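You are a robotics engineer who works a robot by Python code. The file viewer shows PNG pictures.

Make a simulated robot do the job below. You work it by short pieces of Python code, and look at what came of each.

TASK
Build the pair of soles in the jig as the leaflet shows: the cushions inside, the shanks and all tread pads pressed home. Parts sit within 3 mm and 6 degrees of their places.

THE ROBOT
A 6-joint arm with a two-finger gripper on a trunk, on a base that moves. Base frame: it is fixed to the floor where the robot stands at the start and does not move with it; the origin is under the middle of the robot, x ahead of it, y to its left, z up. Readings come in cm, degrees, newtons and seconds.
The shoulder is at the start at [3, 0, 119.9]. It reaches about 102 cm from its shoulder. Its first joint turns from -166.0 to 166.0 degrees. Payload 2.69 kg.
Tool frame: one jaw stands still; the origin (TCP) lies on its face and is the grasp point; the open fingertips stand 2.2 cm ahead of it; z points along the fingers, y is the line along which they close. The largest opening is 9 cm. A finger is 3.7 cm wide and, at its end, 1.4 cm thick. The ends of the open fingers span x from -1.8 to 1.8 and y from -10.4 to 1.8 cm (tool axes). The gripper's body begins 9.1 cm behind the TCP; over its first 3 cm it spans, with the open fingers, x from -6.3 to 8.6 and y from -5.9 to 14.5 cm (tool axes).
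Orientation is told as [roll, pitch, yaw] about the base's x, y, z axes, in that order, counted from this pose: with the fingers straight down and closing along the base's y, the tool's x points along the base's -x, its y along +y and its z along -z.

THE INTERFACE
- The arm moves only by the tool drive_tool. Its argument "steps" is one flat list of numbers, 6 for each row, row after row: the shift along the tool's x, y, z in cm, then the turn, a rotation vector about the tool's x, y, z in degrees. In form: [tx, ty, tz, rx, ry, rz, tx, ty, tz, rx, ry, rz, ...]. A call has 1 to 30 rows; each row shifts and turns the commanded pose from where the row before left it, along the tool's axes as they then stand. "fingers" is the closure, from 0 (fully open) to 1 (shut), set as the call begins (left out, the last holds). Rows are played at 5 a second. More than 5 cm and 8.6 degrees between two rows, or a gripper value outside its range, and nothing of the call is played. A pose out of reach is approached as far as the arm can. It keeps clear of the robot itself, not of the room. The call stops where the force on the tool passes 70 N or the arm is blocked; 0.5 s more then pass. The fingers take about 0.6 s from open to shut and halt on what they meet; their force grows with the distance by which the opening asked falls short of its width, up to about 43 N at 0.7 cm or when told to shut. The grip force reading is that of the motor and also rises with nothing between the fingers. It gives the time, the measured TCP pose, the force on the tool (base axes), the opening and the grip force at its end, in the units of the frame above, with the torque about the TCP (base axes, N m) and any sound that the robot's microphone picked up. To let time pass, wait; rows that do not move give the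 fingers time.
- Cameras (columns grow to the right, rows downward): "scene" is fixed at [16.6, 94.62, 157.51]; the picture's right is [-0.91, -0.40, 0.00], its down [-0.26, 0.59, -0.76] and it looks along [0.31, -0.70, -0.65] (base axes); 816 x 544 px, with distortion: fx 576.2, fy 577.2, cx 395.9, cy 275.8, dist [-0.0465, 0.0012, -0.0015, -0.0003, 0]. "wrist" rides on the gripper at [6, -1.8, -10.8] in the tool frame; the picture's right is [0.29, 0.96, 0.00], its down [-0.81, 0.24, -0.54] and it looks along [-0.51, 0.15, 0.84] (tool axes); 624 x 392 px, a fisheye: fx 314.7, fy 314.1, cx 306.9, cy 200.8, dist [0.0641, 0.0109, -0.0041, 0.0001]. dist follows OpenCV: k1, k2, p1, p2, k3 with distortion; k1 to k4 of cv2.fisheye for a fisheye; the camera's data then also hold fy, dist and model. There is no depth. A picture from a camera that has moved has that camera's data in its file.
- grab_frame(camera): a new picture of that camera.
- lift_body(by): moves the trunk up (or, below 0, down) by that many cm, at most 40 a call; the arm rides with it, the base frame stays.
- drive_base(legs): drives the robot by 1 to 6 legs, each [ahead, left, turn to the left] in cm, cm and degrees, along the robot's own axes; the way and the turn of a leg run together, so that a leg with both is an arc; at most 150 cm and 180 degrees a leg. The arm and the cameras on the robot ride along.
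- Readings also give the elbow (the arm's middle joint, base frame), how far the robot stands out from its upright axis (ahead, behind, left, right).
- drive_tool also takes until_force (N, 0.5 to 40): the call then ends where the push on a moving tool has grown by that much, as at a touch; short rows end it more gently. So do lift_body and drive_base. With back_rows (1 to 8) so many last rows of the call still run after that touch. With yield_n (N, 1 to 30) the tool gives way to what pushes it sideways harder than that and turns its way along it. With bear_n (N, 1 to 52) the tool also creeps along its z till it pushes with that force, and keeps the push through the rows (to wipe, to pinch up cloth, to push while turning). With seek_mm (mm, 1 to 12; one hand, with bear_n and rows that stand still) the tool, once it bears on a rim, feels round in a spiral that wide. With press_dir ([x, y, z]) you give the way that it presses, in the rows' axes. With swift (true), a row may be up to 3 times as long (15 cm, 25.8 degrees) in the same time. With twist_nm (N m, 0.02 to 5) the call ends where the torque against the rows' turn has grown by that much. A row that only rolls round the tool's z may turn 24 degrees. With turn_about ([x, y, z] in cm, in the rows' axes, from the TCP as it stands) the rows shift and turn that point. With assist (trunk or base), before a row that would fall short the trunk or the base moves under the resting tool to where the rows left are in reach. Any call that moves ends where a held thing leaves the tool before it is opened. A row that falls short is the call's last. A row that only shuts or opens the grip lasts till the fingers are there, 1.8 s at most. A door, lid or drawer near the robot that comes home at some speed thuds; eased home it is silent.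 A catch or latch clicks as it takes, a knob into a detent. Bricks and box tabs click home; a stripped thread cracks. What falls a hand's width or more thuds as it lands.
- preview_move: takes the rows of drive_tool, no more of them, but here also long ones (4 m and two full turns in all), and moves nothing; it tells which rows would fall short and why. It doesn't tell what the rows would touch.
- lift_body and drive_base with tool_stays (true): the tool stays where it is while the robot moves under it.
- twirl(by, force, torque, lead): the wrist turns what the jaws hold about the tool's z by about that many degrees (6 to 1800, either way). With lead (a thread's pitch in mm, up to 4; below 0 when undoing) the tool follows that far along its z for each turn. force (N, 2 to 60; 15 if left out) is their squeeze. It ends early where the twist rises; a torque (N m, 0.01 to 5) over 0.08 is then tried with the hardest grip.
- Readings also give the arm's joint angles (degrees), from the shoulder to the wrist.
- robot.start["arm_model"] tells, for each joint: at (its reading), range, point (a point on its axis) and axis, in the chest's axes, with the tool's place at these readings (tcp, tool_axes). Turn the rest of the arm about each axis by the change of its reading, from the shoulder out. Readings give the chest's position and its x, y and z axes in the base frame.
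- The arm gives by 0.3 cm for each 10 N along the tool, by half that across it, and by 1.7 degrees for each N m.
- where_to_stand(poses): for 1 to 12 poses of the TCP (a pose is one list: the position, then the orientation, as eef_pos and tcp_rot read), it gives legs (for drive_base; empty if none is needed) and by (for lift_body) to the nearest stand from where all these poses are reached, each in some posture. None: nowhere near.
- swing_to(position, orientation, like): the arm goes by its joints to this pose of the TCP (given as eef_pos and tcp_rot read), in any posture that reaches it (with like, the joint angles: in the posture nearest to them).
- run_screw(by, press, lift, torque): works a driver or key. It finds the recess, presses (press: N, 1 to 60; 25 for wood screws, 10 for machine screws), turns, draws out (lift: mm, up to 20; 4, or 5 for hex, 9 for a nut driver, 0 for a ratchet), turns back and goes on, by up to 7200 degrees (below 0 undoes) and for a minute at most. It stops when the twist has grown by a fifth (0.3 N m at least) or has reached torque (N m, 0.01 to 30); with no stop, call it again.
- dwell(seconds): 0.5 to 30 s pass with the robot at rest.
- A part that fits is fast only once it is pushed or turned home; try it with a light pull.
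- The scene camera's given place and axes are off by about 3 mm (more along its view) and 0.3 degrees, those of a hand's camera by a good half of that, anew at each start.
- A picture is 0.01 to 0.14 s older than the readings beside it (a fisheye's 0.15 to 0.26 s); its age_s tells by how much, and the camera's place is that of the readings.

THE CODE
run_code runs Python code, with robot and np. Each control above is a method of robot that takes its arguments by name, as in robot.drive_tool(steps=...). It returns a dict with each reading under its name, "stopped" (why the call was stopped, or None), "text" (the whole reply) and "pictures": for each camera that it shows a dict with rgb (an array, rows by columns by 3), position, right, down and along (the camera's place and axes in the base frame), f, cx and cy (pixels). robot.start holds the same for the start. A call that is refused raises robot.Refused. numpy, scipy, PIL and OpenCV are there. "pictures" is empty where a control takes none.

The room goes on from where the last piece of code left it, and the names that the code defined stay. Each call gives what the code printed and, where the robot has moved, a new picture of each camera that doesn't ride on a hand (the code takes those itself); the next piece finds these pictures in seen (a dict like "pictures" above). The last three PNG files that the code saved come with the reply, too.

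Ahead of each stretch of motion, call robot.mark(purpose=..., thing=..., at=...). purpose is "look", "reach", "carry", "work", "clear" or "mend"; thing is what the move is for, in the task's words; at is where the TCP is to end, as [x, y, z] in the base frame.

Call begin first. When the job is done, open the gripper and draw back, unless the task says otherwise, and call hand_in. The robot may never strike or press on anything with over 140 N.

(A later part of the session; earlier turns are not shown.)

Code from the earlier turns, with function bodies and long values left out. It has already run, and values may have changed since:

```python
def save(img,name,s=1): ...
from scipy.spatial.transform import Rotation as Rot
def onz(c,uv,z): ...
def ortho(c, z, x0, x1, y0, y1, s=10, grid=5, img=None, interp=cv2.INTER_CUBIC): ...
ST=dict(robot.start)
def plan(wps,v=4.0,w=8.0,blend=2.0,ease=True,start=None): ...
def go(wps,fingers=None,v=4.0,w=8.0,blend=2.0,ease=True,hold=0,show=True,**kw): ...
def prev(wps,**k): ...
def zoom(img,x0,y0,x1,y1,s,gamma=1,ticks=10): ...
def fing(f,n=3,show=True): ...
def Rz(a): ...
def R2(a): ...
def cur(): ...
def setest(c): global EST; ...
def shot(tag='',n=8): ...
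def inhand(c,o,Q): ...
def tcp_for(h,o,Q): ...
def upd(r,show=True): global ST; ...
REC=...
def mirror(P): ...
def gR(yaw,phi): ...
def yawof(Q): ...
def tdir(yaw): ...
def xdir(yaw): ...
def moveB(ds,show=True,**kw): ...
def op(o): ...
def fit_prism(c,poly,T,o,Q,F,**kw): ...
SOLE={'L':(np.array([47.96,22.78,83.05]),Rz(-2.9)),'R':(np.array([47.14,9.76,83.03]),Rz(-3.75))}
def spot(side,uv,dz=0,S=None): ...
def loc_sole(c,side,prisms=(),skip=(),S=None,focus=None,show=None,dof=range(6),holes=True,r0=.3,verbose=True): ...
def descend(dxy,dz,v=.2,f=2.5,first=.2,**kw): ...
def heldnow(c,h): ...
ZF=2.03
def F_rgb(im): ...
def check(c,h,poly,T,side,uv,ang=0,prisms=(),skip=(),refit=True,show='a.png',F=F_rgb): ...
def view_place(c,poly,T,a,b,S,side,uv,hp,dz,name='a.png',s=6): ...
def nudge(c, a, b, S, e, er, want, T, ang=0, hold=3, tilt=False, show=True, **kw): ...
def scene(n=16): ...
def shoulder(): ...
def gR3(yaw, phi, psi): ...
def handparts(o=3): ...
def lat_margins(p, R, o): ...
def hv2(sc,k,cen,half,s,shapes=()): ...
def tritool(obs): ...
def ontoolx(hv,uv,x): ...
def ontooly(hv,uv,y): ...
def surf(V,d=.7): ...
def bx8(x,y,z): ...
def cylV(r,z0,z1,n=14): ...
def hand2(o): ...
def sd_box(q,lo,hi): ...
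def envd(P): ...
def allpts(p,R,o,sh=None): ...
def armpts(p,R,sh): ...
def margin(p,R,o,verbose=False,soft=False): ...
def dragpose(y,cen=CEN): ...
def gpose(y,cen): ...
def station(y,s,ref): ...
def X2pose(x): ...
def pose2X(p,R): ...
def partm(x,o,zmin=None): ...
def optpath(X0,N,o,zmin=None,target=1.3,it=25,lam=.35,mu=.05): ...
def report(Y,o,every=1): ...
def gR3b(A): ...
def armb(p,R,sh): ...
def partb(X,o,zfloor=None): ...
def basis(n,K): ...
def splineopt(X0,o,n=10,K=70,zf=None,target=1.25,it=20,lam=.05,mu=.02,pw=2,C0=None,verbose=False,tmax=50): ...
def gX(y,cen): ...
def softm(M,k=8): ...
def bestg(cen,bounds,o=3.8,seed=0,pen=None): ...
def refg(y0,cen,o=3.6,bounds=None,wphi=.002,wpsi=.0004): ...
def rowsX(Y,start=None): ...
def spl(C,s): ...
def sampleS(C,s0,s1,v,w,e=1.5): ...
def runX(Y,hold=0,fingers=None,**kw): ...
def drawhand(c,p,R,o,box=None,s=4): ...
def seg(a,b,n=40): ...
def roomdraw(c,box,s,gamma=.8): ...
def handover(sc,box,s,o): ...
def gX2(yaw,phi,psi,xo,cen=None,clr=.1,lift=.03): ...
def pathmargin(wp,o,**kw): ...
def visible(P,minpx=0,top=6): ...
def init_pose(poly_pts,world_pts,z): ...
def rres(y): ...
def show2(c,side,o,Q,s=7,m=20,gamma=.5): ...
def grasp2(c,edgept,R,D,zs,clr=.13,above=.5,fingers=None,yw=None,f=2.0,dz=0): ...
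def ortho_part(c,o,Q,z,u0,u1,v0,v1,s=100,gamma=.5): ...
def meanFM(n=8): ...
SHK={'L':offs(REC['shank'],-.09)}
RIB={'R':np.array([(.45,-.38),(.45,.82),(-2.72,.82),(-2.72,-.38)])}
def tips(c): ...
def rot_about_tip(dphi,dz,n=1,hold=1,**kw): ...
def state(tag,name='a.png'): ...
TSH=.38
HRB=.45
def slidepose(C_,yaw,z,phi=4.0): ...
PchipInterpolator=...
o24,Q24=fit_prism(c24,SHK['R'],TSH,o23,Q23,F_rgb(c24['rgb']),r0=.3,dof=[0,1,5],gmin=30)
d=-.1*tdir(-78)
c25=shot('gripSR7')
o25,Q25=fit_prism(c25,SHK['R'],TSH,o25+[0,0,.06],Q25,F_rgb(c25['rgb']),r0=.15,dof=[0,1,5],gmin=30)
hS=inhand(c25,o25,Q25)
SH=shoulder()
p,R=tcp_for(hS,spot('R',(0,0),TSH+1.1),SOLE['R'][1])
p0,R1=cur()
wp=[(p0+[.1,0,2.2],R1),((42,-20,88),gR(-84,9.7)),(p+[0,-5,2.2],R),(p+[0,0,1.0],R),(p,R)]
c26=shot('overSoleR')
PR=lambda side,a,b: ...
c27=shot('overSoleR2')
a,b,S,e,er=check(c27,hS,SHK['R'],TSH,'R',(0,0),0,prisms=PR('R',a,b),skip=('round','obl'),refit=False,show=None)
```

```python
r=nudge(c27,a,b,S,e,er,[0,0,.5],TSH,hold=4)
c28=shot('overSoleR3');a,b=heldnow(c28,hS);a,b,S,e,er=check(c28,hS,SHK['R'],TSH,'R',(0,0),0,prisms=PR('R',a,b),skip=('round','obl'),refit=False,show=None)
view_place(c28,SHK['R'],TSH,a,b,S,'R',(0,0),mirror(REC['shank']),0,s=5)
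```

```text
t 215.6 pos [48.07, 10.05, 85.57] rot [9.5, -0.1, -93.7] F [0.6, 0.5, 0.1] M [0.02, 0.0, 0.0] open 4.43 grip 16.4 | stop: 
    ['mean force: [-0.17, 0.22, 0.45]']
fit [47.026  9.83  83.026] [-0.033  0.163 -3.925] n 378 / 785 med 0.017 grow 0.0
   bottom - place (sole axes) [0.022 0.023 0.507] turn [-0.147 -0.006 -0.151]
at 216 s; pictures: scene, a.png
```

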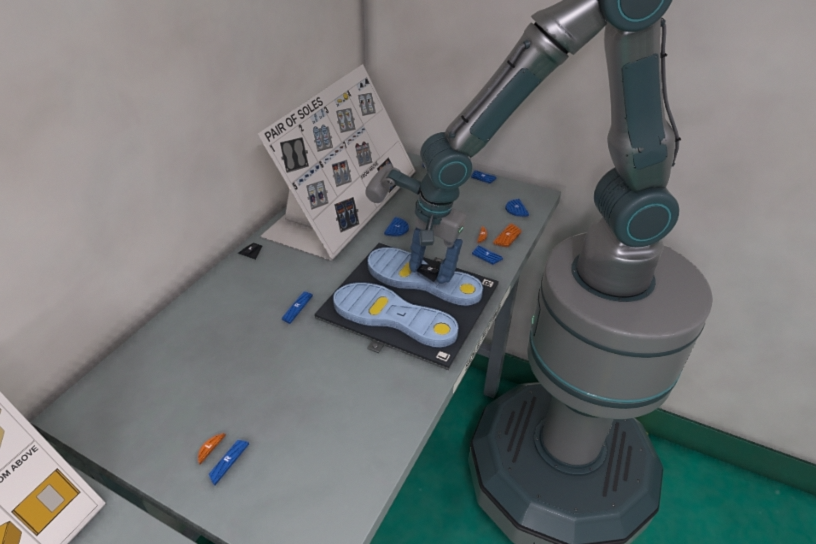

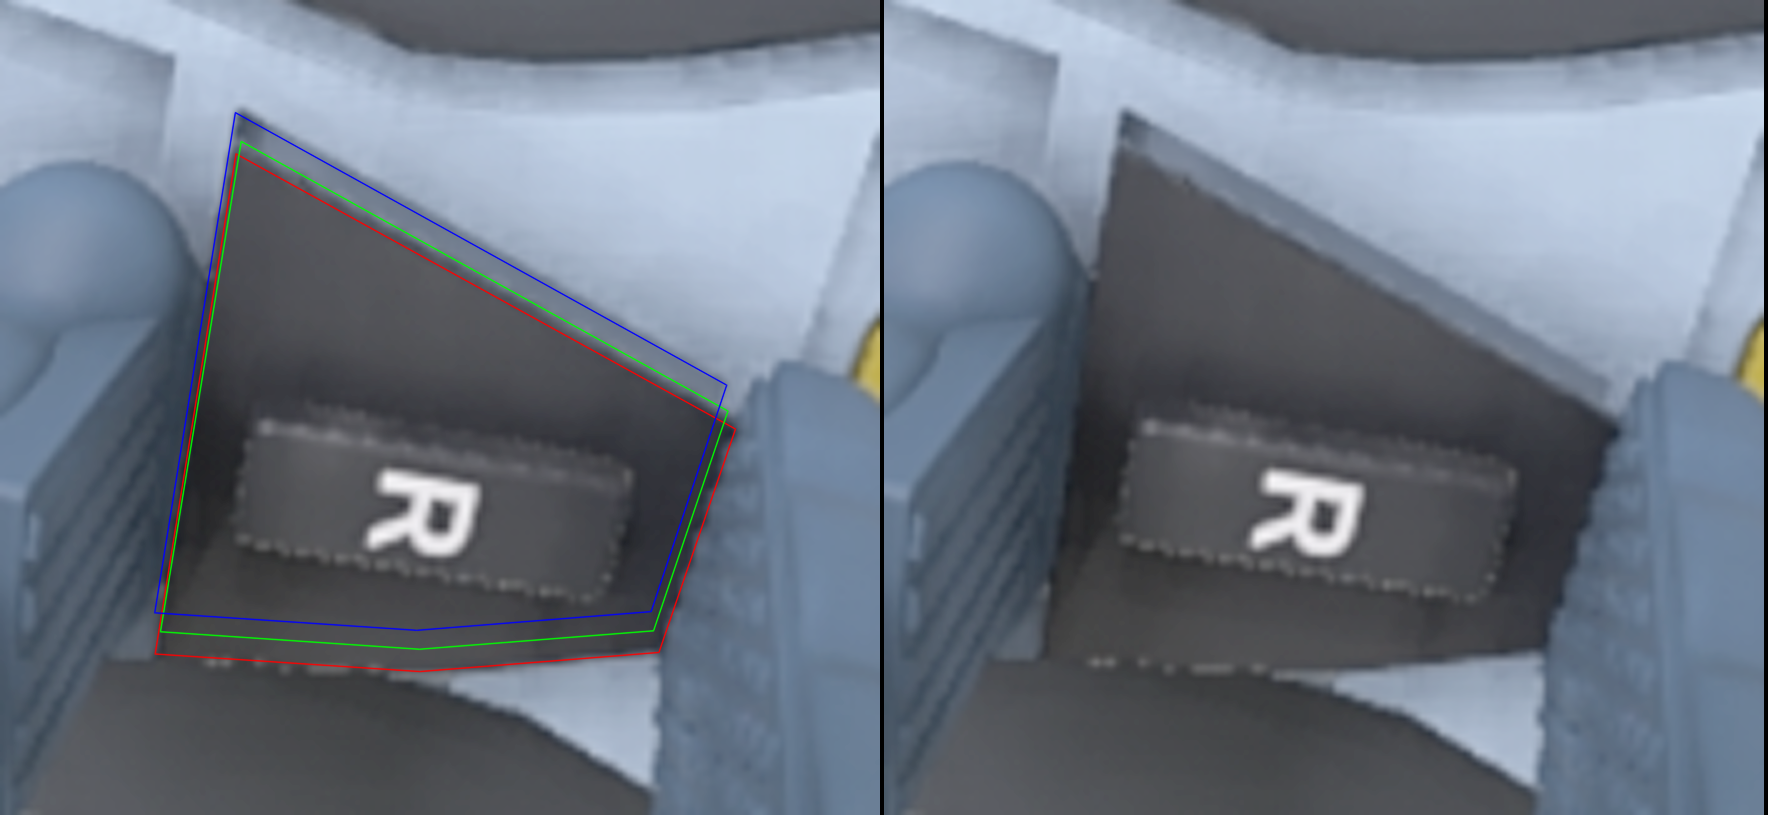

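```python
r=fing(op(4.85),5)
c29=shot('relSR');S29=loc_sole(c29,'R',[(SHK['R'],TSH,spot('R',(0,0),.1,S),S[1])]+PR('R',spot('R',(0,0),.1,S),S[1]),skip=('round','obl'),S=S)
o29,Q29=fit_prism(c29,SHK['R'],.05,spot('R',(0,0),.05,S29),S29[1],F_rgb(c29['rgb']),r0=.15,dof=[0,1,5],gmin=30);save(show2(c29,'R',o29,Q29,s=6,m=20),'a.png');print(S29[1].T@(o29-S29[0]))
```

```text
t 217.2 pos [48.07, 10.08, 85.55] rot [9.6, -0.1, -93.0] F [0.3, 0.1, -0.6] M [0.04, -0.01, 0.02] open 4.87 grip 0.0 | stop: 
    ['mean force: [0.05, 0.07, -0.17]']
fit [47.061  9.814 83.021] [-0.049  0.087 -3.854] n 386 / 785 med 0.016 grow 0.0
fit [47.059  9.92  83.071] [-0.049  0.087 -4.075] n 152 / 172 med 0.025 grow 0.0
[-0.009  0.105  0.05 ]
at 217 s; pictures: scene, a.png
```

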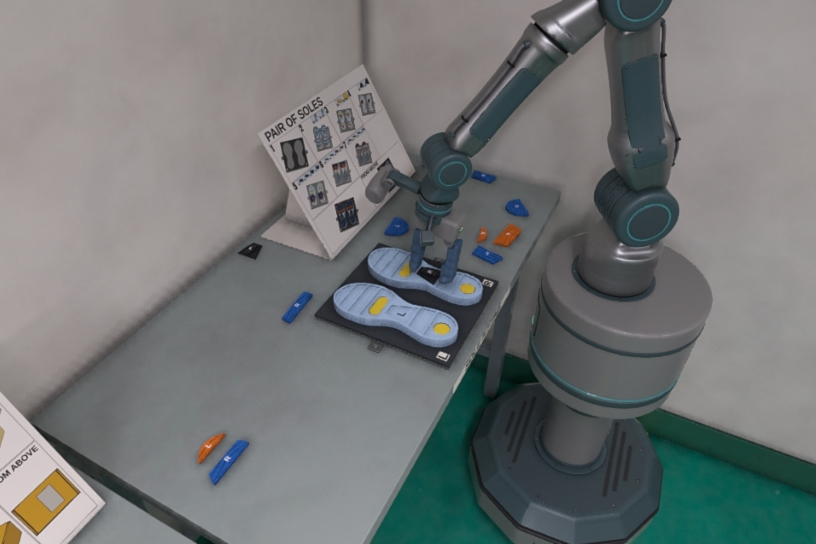

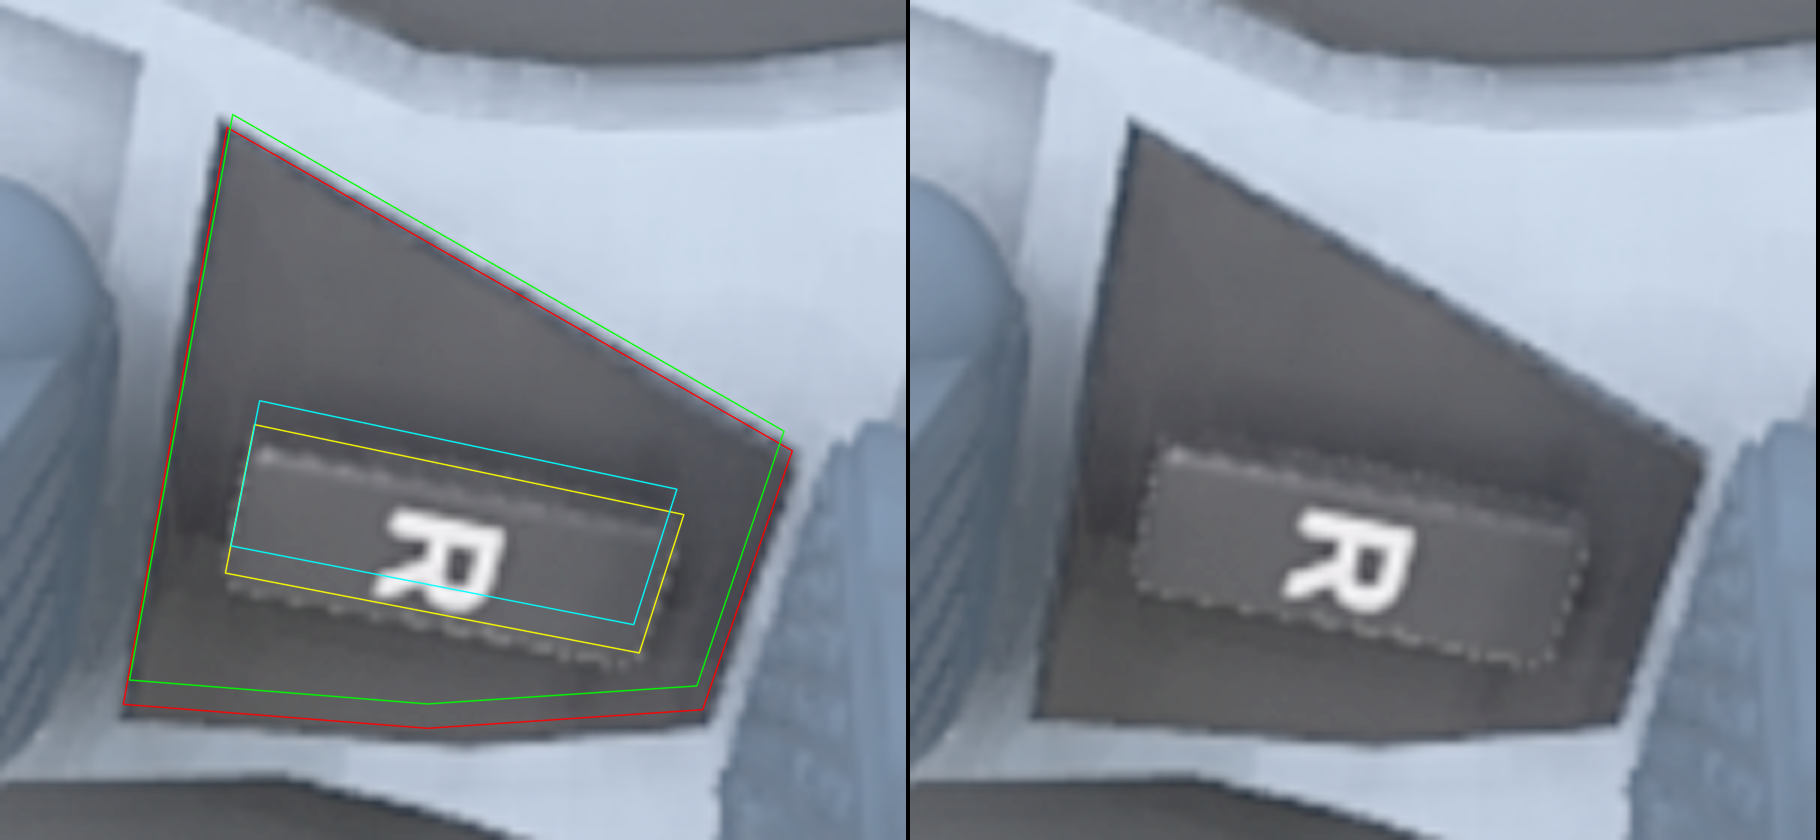

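```python
def presspose(side,uv,dz,S,yaw,phi=0):
    R=gR(yaw,phi);return spot(side,uv,dz,S)-R@[0,.1,ZF],R
setest(c29);p0,R1=cur();p,R=presspose('R',(-1.13,-.22),.5+.3,S29,-93.5)
robot.mark(purpose='work',thing='R shank',at=[float(v) for v in p-[0,0,.3]])
r=go([(p0+[0,0,.7],R1),(p+[0,0,.5],R),(p,R)],v=1.5,blend=.4)
r=upd(robot.drive_tool(steps=[0.]*(6*8),bear_n=25));print(r['text'])
c30=shot('pressSR');tips(c30);save(zoom(c30['rgb'],130,30,440,250,4,.55,10),'a.png')
```

```text
t 218.4 pos [45.74, 10.05, 85.97] rot [0.3, 0.0, -93.8] F [-0.7, -0.3, 0.4] M [-0.03, -0.03, -0.01] open 4.87 grip 0.0 | stop: 
t 220.2 pos [45.74, 10.0, 85.57] rot [0.8, 0.1, -93.7] F [-4.9, 1.4, 24.5] M [0.0, -0.04, -0.02] open 4.87 grip 0.0 | stop: 
    ['mean force: [-3.5, 0.52, 20.75]', 'heard: snap']
t: 220.2
eef_pos: [45.74, 10.0, 85.57]
tcp_rot: [0.8, 0.1, -93.7]
wrist_force: [-4.9, 1.4, 24.5]
mean force: [-3.5, 0.52, 20.75]
moment: [0.0, -0.04, -0.02]
opening: 4.87
grip_force: 0.0
joint angles: [-28.6, 12.6, 0.0, 129.5, -0.3, 37.2, 122.5]
elbow: [22.49, -2.67, 136.58]
joints allow a turn about the tool's z of: [50.0, -290.0]
trunk travel left (down, up): [-4.7, 49.3]
robot x, y, heading: [8.34, -8.47, -0.1]
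stands out: [53.0, 27.0, 27.4, 27.0]
chest position: [8.41, -8.5, 97.77]
chest axes: [[1.0, 0.0001, -0.0001], [-0.0001, 1.0, -0.0003], [0.0001, 0.0003, 1.0]]
heard: snap
[ 45.72  10.04  85.56 -93.75   0.66  -0.19] ball bottom 83.85 fixed 83.53
at 220 s; pictures: scene, a.png
```

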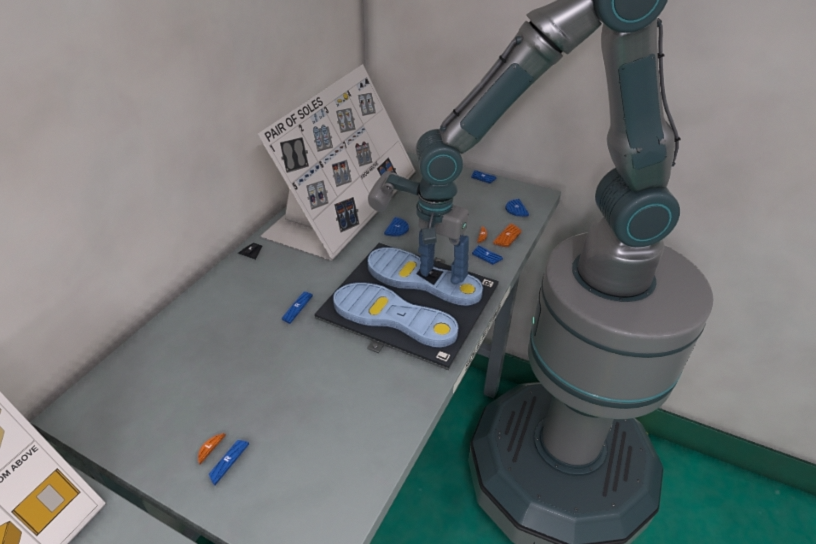

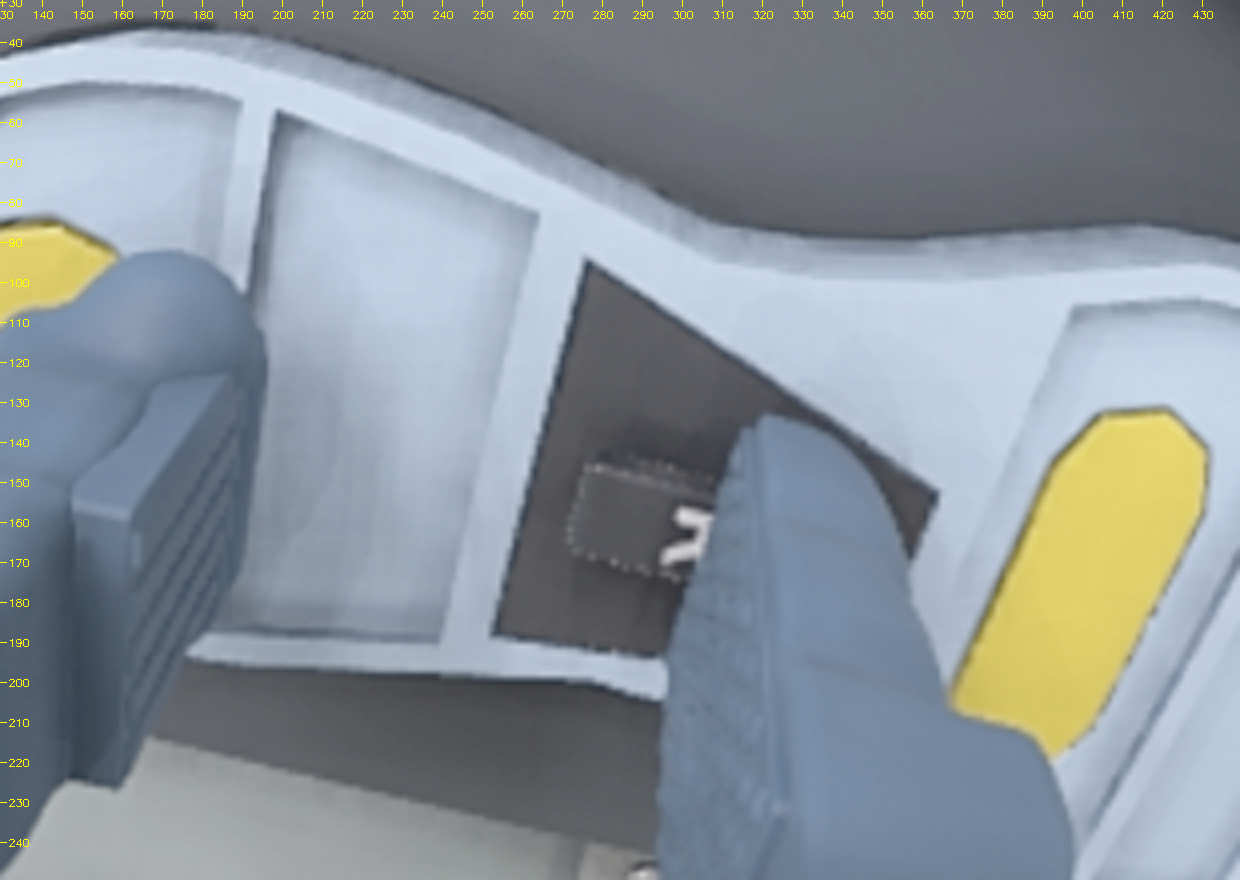

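```python
sNow=scene(4);SH=shoulder()
oL,QL_s=init_pose([(1.21,1.01),(-3.33,1.93),(-3.33,-2.75),(1.21,-1.33)],[(87.0,13.1),(87.9,17.7),(83.1,17.9),(84.55,13.2)],80.49)
oL,QL_s=fit_prism(sNow,SHK['L'],TSH,oL,QL_s,F_rgb(sNow['rgb']),r0=.4,dof=[0,1,5],gmin=20,rmin=.3);RC=oL+QL_s@[-1.13,-.22,HRB];print(RC)
def dposeL(yaw,phi,psi,C_=None):
    R=gR3(yaw,phi,psi);return (RC if C_ is None else np.array(C_))-R@[0,.3,ZF],R
for yaw in (55,65,75,88):
    for phi in (-12,-16,-20,-25):
        print(yaw,phi,end=' ');margin(*dposeL(yaw,phi,0),1.0,True)
```

```text
fit [85.803 14.425 80.49 ] [  0.      0.    -90.936] n 217 / 217 med 0.092 grow -0.0
[85.601 15.559 80.94 ]
55 -12 leaflet 2.1 (cam), back -0.2 (mov), right 52.8 (fore), strut 5.9 (cam), table 6.9 (block) reach 75.7
55 -16 leaflet 1.5 (cam), back 0.4 (mov), right 53.4 (cam), strut 6.5 (cam), table 5.8 (block) reach 74.6
55 -20 leaflet 0.9 (cam), back 0.9 (mov), right 54.0 (cam), strut 7.1 (cam), table 4.7 (block) reach 73.7
55 -25 leaflet 0.7 (cam), back 1.4 (mov), right 54.6 (cam), strut 7.8 (cam), table 3.3 (block) reach 72.5
65 -12 leaflet 2.0 (house), back -0.3 (mov), right 52.2 (fore), strut 5.2 (cam), table 6.9 (block) reach 75.0
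65 -16 leaflet 2.0 (cam), back 0.4 (mov), right 52.6 (cam), strut 5.6 (cam), table 5.8 (block) reach 73.7
65 -20 leaflet 1.4 (cam), back 1.0 (mov), right 53.0 (cam), strut 6.1 (cam), table 4.7 (block) reach 72.5
65 -25 leaflet 0.8 (cam), back 1.5 (mov), right 53.5 (cam), strut 6.6 (cam), table 3.3 (block) reach 71.0
75 -12 leaflet 1.3 (house), back -0.2 (mov), right 51.5 (fore), strut 4.7 (cam), table 6.9 (block) reach 74.4
75 -16 leaflet 2.0 (house), back 0.5 (mov), right 51.8 (fore), strut 5.0 (cam), table 5.8 (block) reach 72.9
75 -20 leaflet 1.8 (cam), back 1.2 (mov), right 52.1 (fore), strut 5.3 (cam), table 4.7 (block) reach 71.5
75 -25 leaflet 0.9 (cam), back 1.7 (mov), right 52.4 (fore), strut 5.6 (cam), table 3.3 (block) reach 69.8
88 -12 leaflet 0.3 (house), back 0.1 (mov), right 50.6 (fore), strut 4.5 (cam), table 6.9 (block) reach 73.9
88 -16 leaflet 0.8 (house), back 0.8 (mov), right 50.5 (fore), strut 4.6 (cam), table 5.8 (block) reach 72.2
88 -20 leaflet 1.1 (house), back 1.5 (mov), right 50.5 (fore), strut 4.6 (cam), table 4.7 (block) reach 70.6
88 -25 leaflet 1.3 (wrist), back 2.0 (mov), right 50.5 (fore), strut 4.7 (cam), table 3.3 (block) reach 68.5
at 220 s; pictures: none, as the robot has not moved
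```

```python
setest(c30);p0,R1=cur()
EST=(p0-[0,0,.72],R1,ST)   # the commanded pose lies below the loaded one
pH,RH=dposeL(78,-21,0);pH=pH+[0,0,1.3]
wp=[(p0+[0,0,2.0],R1),((56,20,90),gR(-35,-5)),((70,29,89),gR(35,-14)),((82,26,86.5),gR(72,-20)),(pH+[-.3,3,.8],RH),(pH,RH)]
print(pathmargin(wp,1.0,v=4,w=8.3,blend=2));prev(wp)
robot.mark(purpose='reach',thing='L shank',at=[float(v) for v in pH-[0,0,1.3]])
print(plan(wp,v=4,w=8.3,blend=2)[:3].round(2))
```

```text
[9.  9.  9.  9.  9.  9.  9.  9.  9.  9.  9.  9.  9.  8.4 7.3 6.3 5.4 4.7 4.3 3.9 3.5 3.1 3.3 1.9 1.2 1.2]
26 every row is in reach
[[ 0.    0.01 -1.24 -0.   -0.    0.  ]
 [ 0.75  0.69 -1.64  0.37 -0.17 -4.14]
 [ 1.34  1.41 -0.32  0.72 -0.33 -8.06]]
at 220 s; pictures: scene
```

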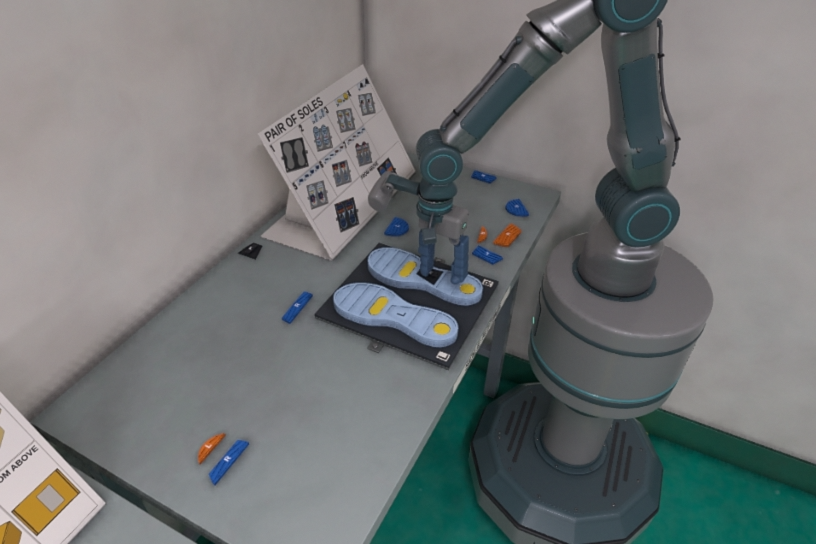

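```python
r=go(wp,v=4,w=8.3,blend=2,hold=4,fingers=op(1.6))
c31=shot('hoverSL');margin(*cur(),1.6,True)
o31,Q31=fit_prism(c31,SHK['L'],TSH,oL,QL_s,F_rgb(c31['rgb']),r0=.5,dof=[0,1,5],gmin=30);save(show2(c31,'L',o31,Q31,s=6,m=25),'a.png')
print('tip',Q31.T@(c31['p']+c31['R']@[0,.3,ZF]-o31));save(zoom(c31['rgb'],0,0,624,392,2,.7,0),'b.png')
```

```text
t 226.3 pos [85.33, 15.64, 83.66] rot [-20.5, 0.4, 78.1] F [-0.1, 0.4, -1.0] M [0.03, 0.05, 0.01] open 1.64 grip 0.2 | stop: 
    ['mean force: [-0.12, -0.19, -0.19]']
leaflet 1.7 (cam), back 0.9 (mov), right 51.8 (fore), strut 5.2 (cam), table 5.3 (block) reach 71.3
fit [85.863 14.378 80.49 ] [  0.      0.    -91.255] n 46 / 78 med 0.011 grow 0.0
tip [-1.129 -0.205  1.169]
at 226 s; pictures: scene, a.png, b.png
```

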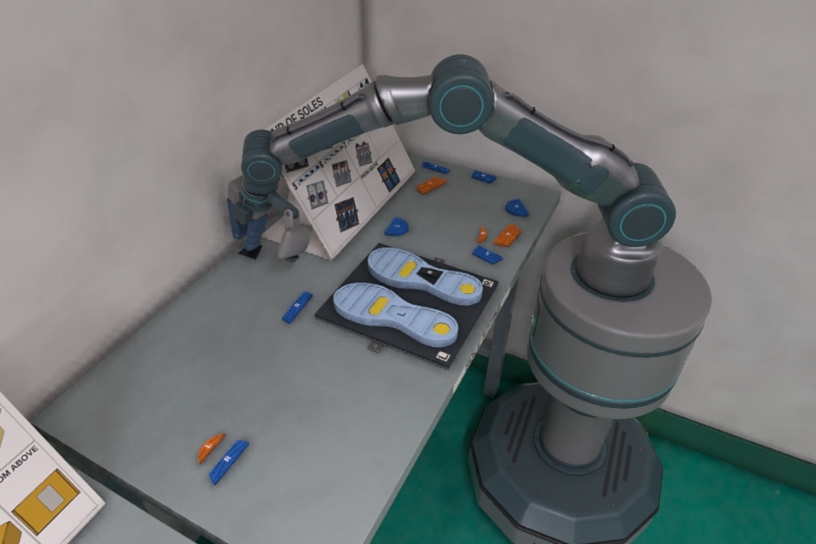

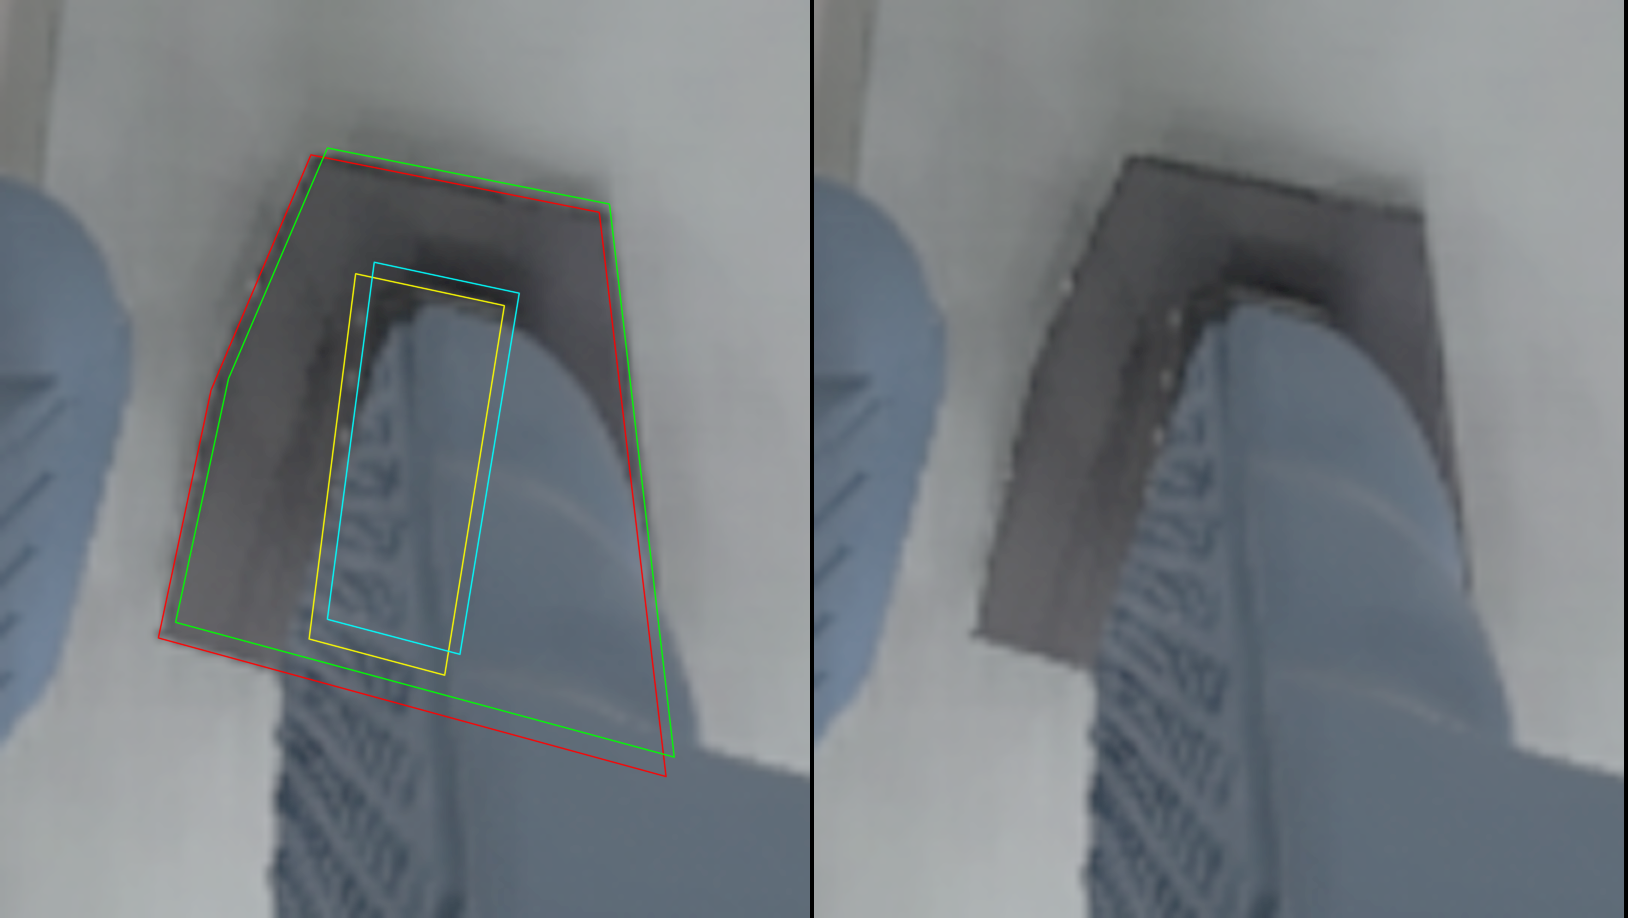

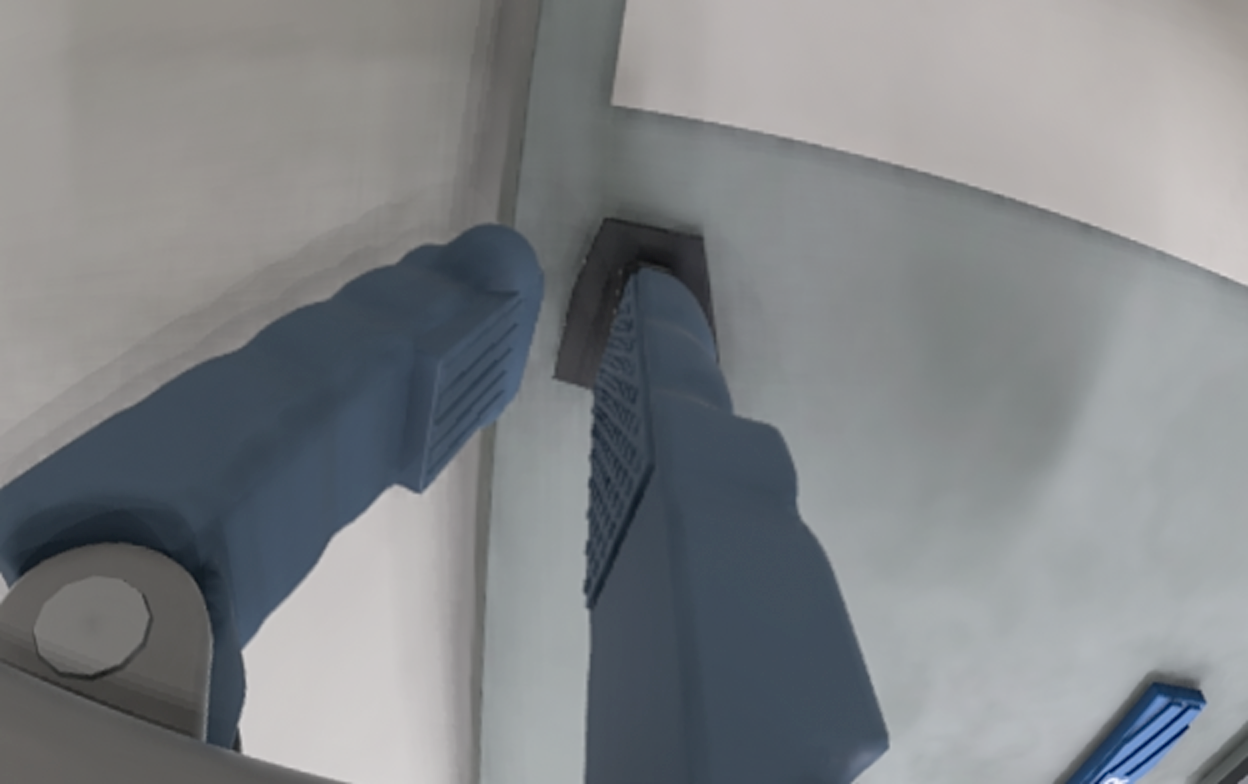

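```python
setest(c31)
r=descend((0,0),1.1,v=.2,f=2.5,first=.25)
p,R=cur();Cn0=p+R@[0,.3,ZF];Xn=pose2X(p,R);print(Cn0,Xn)
def dragrows(key,z,phi,v,w,t0=None,t1=None):
    key=np.array(key,float);t_=np.r_[0,np.cumsum(np.maximum(np.abs(np.diff(key[:,2]))/w,np.linalg.norm(np.diff(key[:,:2],axis=0),axis=1)/v))]
    T=t_[-1]+2;n=int(np.ceil(T));t=np.arange(1,n+1)*T/n;a_=2.;vm=t_[-1]/(T-a_);u=np.where(t<a_,.5*vm*t*t/a_,np.where(t>T-a_,t_[-1]-.5*vm*(T-t)**2/a_,vm*(t-a_/2)))
    K_=PchipInterpolator(t_,key)(u);poses=[cur()]+[dposeL(k[2],phi,0,(k[0],k[1],z)) for k in K_]
    return np.array([np.r_[A.T@(b-a),np.degrees(Rot.from_matrix(A.T@B).as_rotvec())] for (a,A),(b,B) in zip(poses[:-1],poses[1:])]),poses
rows,poses=dragrows([[*Cn0[:2],Xn[3]],[85.2,19.5,77],[82,24.5,70],[78,28,62]],Cn0[2],Xn[4],1.6,4);print(len(rows),np.round([margin(*q,1.6) for q in poses],1))
robot.mark(purpose='carry',thing='L shank',at=[34.6,39,83])
r=upd(robot.drive_tool(steps=[0.]*12+[float(x) for x in np.vstack([rows,np.zeros((2,6))]).ravel()],bear_n=4,press_dir=[float(x) for x in R.T@[0,0,-1]]))
hL=inhand(dict(p=p,R=R),o31,Q31)
c32=shot('dragSL');a,b=heldnow(c32,hL);o32,Q32=fit_prism(c32,SHK['L'],TSH,np.r_[a[:2],80.49],Rz(yawof(b)),F_rgb(c32['rgb']),r0=.4,dof=[0,1,5],gmin=30);save(show2(c32,'L',o32,Q32,s=6,m=25),'a.png')
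print('tip',Q32.T@(c32['p']+c32['R']@[0,.3,ZF]-o32),yawof(b))
```

```text
t 227.7 pos [85.31, 15.72, 83.33] rot [-20.5, 0.4, 78.1] F [0.5, 0.8, 1.9] M [0.03, -0.01, 0.05] open 1.64 grip 0.1 | stop: stopped in row 4: the force on the tool changed by as much as was aske
[85.728 15.618 81.324] [ 85.31  15.72  83.33  78.1  -20.5   -0.4 ]
12 [0.9 0.9 1.  1.4 1.8 2.5 3.4 3.8 3.8 3.9 4.  4.1 4.1]
t 231.1 pos [77.61, 28.17, 82.4] rot [-20.5, -0.4, 62.1] F [1.5, -1.9, 4.3] M [-0.04, -0.07, 0.02] open 1.64 grip 0.1 | stop: 
    ['mean force: [1.67, -1.9, 4.2]']
fit [77.813 26.981 80.49 ] [   0.       0.    -108.681] n 25 / 90 med 0.026 grow -0.0
tip [-0.996 -0.204 -0.13 ] -107.2792213111155
at 231 s; pictures: scene, a.png
```

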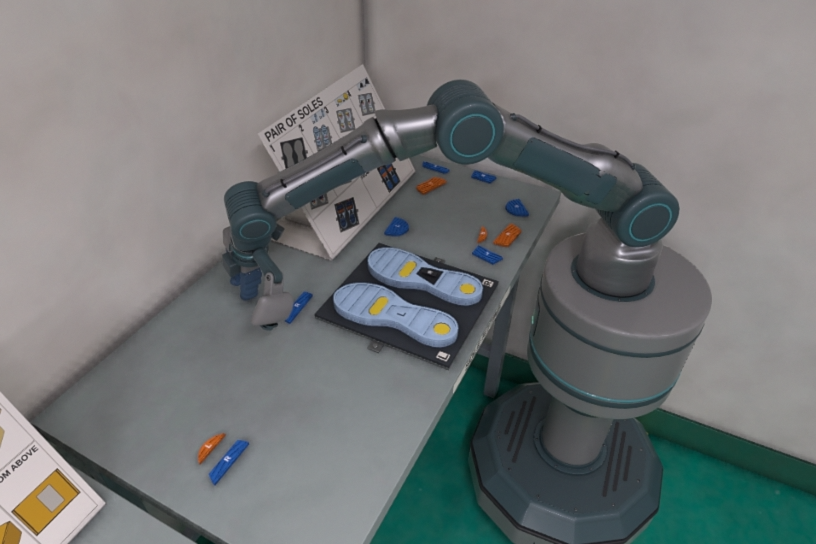

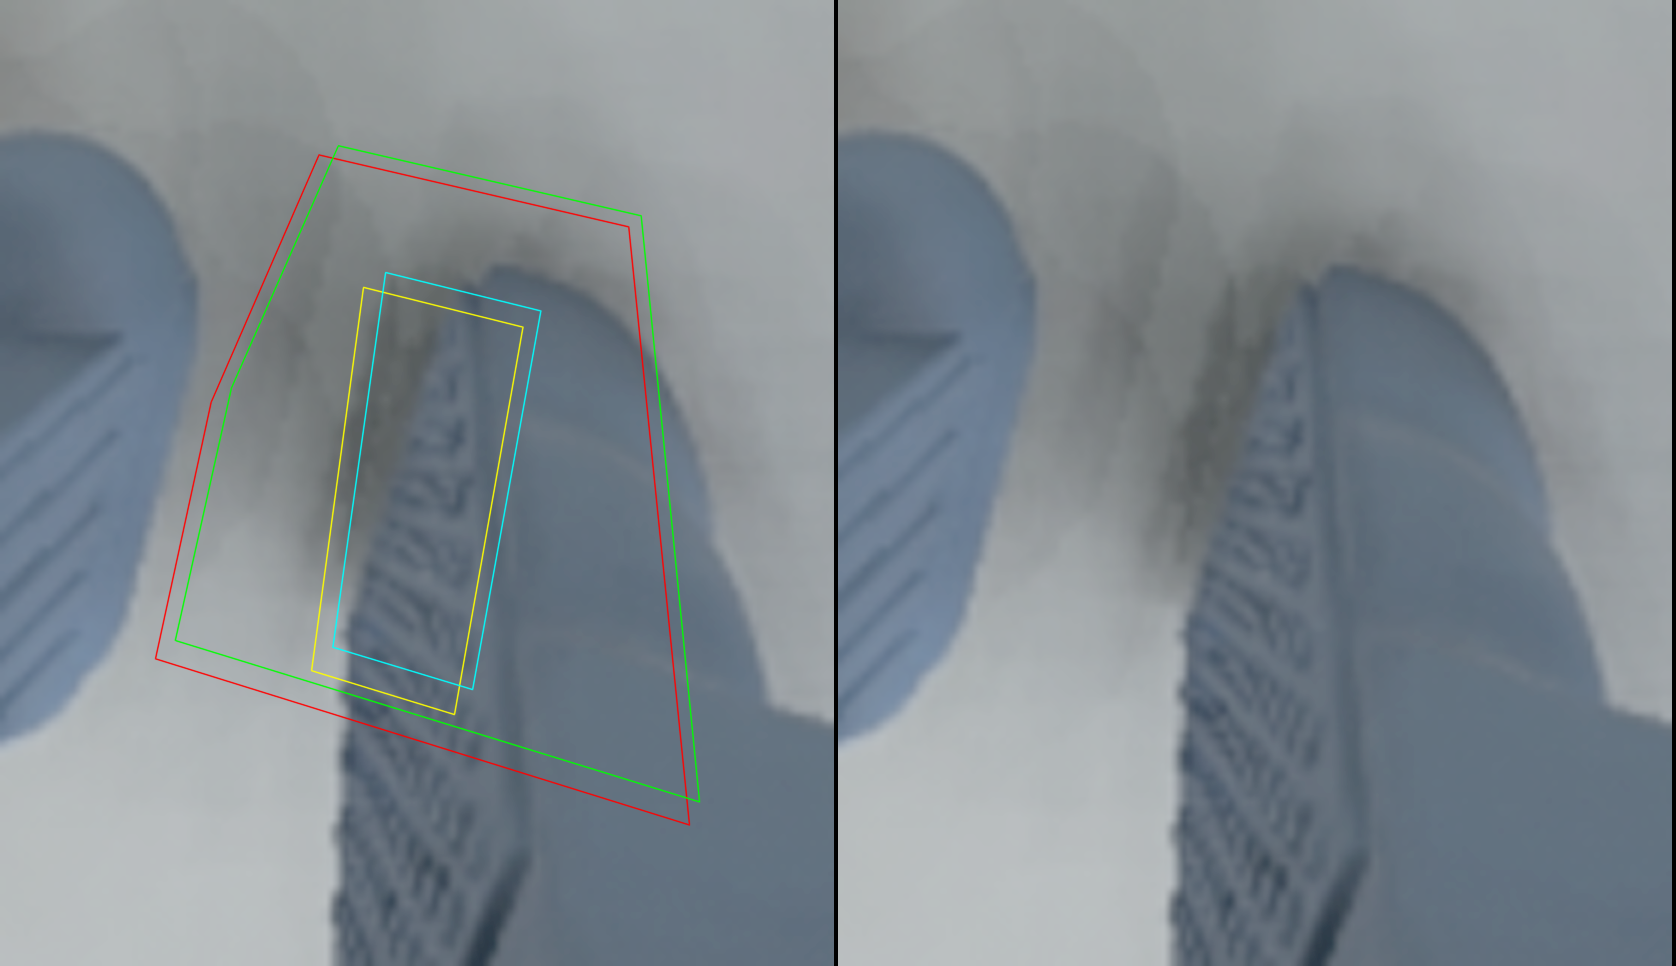

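```python
save(zoom(c32['rgb'],0,0,624,392,2,.7,0),'b.png');save(ortho(c32,80.49,72,92,8,32,30,2),'a.png')
```

```text
at 231 s; pictures: b.png, a.png
```

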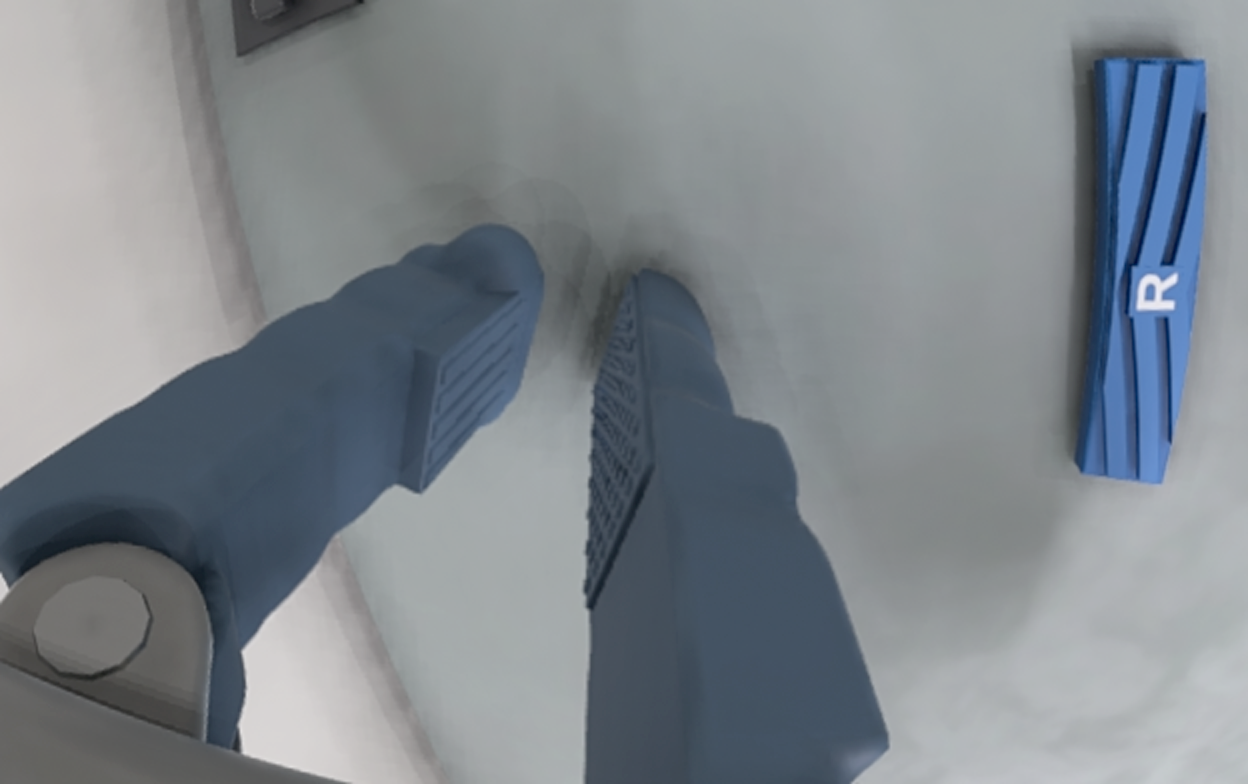

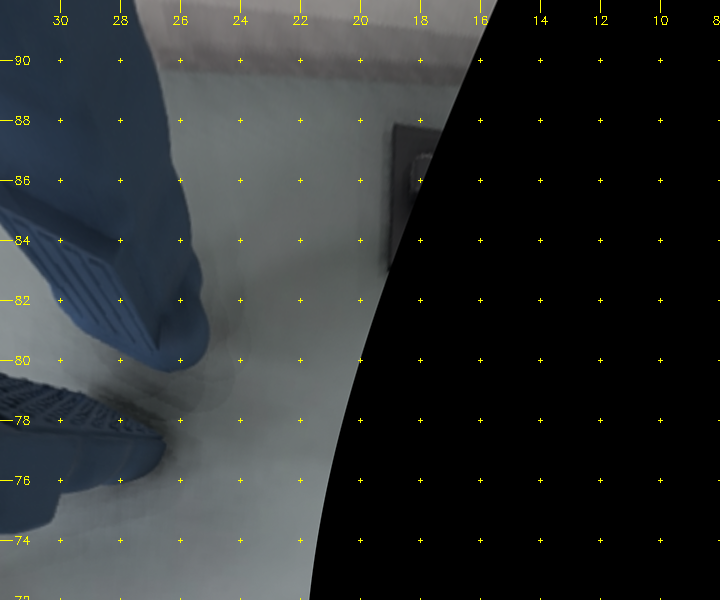

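```python
print(onz(c32,np.array([(119,28),(180,2)]),80.49))
oL2=o31+[-.1,1.25,0];QL2_=Rz(-91.5);print(oL2+np.c_[SHK['L'],np.zeros(5)]@QL2_.T)
def hookpose(yaw,phi,back,z=80.49,clr=0.,lat=0.):
    # 'back' = point on the rib's far side that the finger's back is to pull on
    R=gR(yaw,phi);cen=np.array([0,.86,1.49]);q=np.r_[np.array(back)[:2],z+.54]-tdir(yaw)*(.53+clr)+xdir(yaw)*lat
    return q-R@cen,R
BK=oL2+QL2_@[-1.13,.38,0];print(BK)
for yaw in (70,80,88.5):
    for phi in (-26,-29,-32,-35):
        p,R=hookpose(yaw,phi,BK,clr=.2);print(yaw,phi,p.round(2),end=' ');margin(p,R,.6,True)
```

```text
[[87.798 18.888 80.49 ]
 [83.058 19.108 80.49 ]]
[[86.744 14.392 80.49 ]
 [87.438 16.502 80.49 ]
 [87.779 18.906 80.49 ]
 [83.104 19.029 80.49 ]
 [84.398 14.453 80.49 ]]
[86.173 16.747 80.49 ]
70 -26 [86.97 16.46 82.75] leaflet 2.6 (cam), back 0.1 (mov), right 53.9 (cam), strut 6.9 (cam), table 2.8 (block) reach 72.1
70 -29 [86.89 16.49 82.75] leaflet 2.3 (cam), back 0.2 (mov), right 54.1 (cam), strut 7.1 (cam), table 2.0 (block) reach 71.2
70 -32 [86.8  16.52 82.75] leaflet 2.0 (cam), back 0.3 (mov), right 54.3 (cam), strut 7.4 (cam), table 1.1 (block) reach 70.3
70 -35 [86.72 16.55 82.74] leaflet 1.7 (cam), back 0.5 (mov), right 54.5 (cam), strut 7.7 (cam), table 0.3 (block) reach 69.4
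80 -26 [87.01 16.6  82.75] leaflet 3.0 (cam), back 0.3 (mov), right 52.6 (fore), strut 6.2 (cam), table 2.8 (block) reach 71.1
80 -29 [86.92 16.62 82.75] leaflet 2.5 (cam), back 0.4 (mov), right 52.7 (fore), strut 6.3 (cam), table 2.0 (block) reach 70.0
80 -32 [86.83 16.63 82.75] leaflet 2.1 (cam), back 0.6 (mov), right 52.9 (fore), strut 6.5 (cam), table 1.1 (block) reach 69.0
80 -35 [86.74 16.65 82.74] leaflet 1.7 (cam), back 0.7 (mov), right 53.0 (fore), strut 6.6 (cam), table 0.3 (block) reach 68.0
88.5 -26 [87.02 16.73 82.75] leaflet 2.0 (house), back 0.4 (mov), right 51.5 (fore), strut 5.8 (cam), table 2.8 (block) reach 70.4
88.5 -29 [86.93 16.73 82.75] leaflet 2.3 (house), back 0.6 (mov), right 51.4 (fore), strut 5.8 (cam), table 2.0 (block) reach 69.3
88.5 -32 [86.84 16.73 82.75] leaflet 2.5 (wrist), back 0.7 (mov), right 51.5 (fore), strut 5.8 (cam), table 1.1 (block) reach 68.1
88.5 -35 [86.75 16.73 82.74] leaflet 2.3 (cam), back 0.8 (mov), right 51.5 (fore), strut 5.9 (cam), table 0.3 (block) reach 67.1
at 231 s; pictures: none, as the robot has not moved
```

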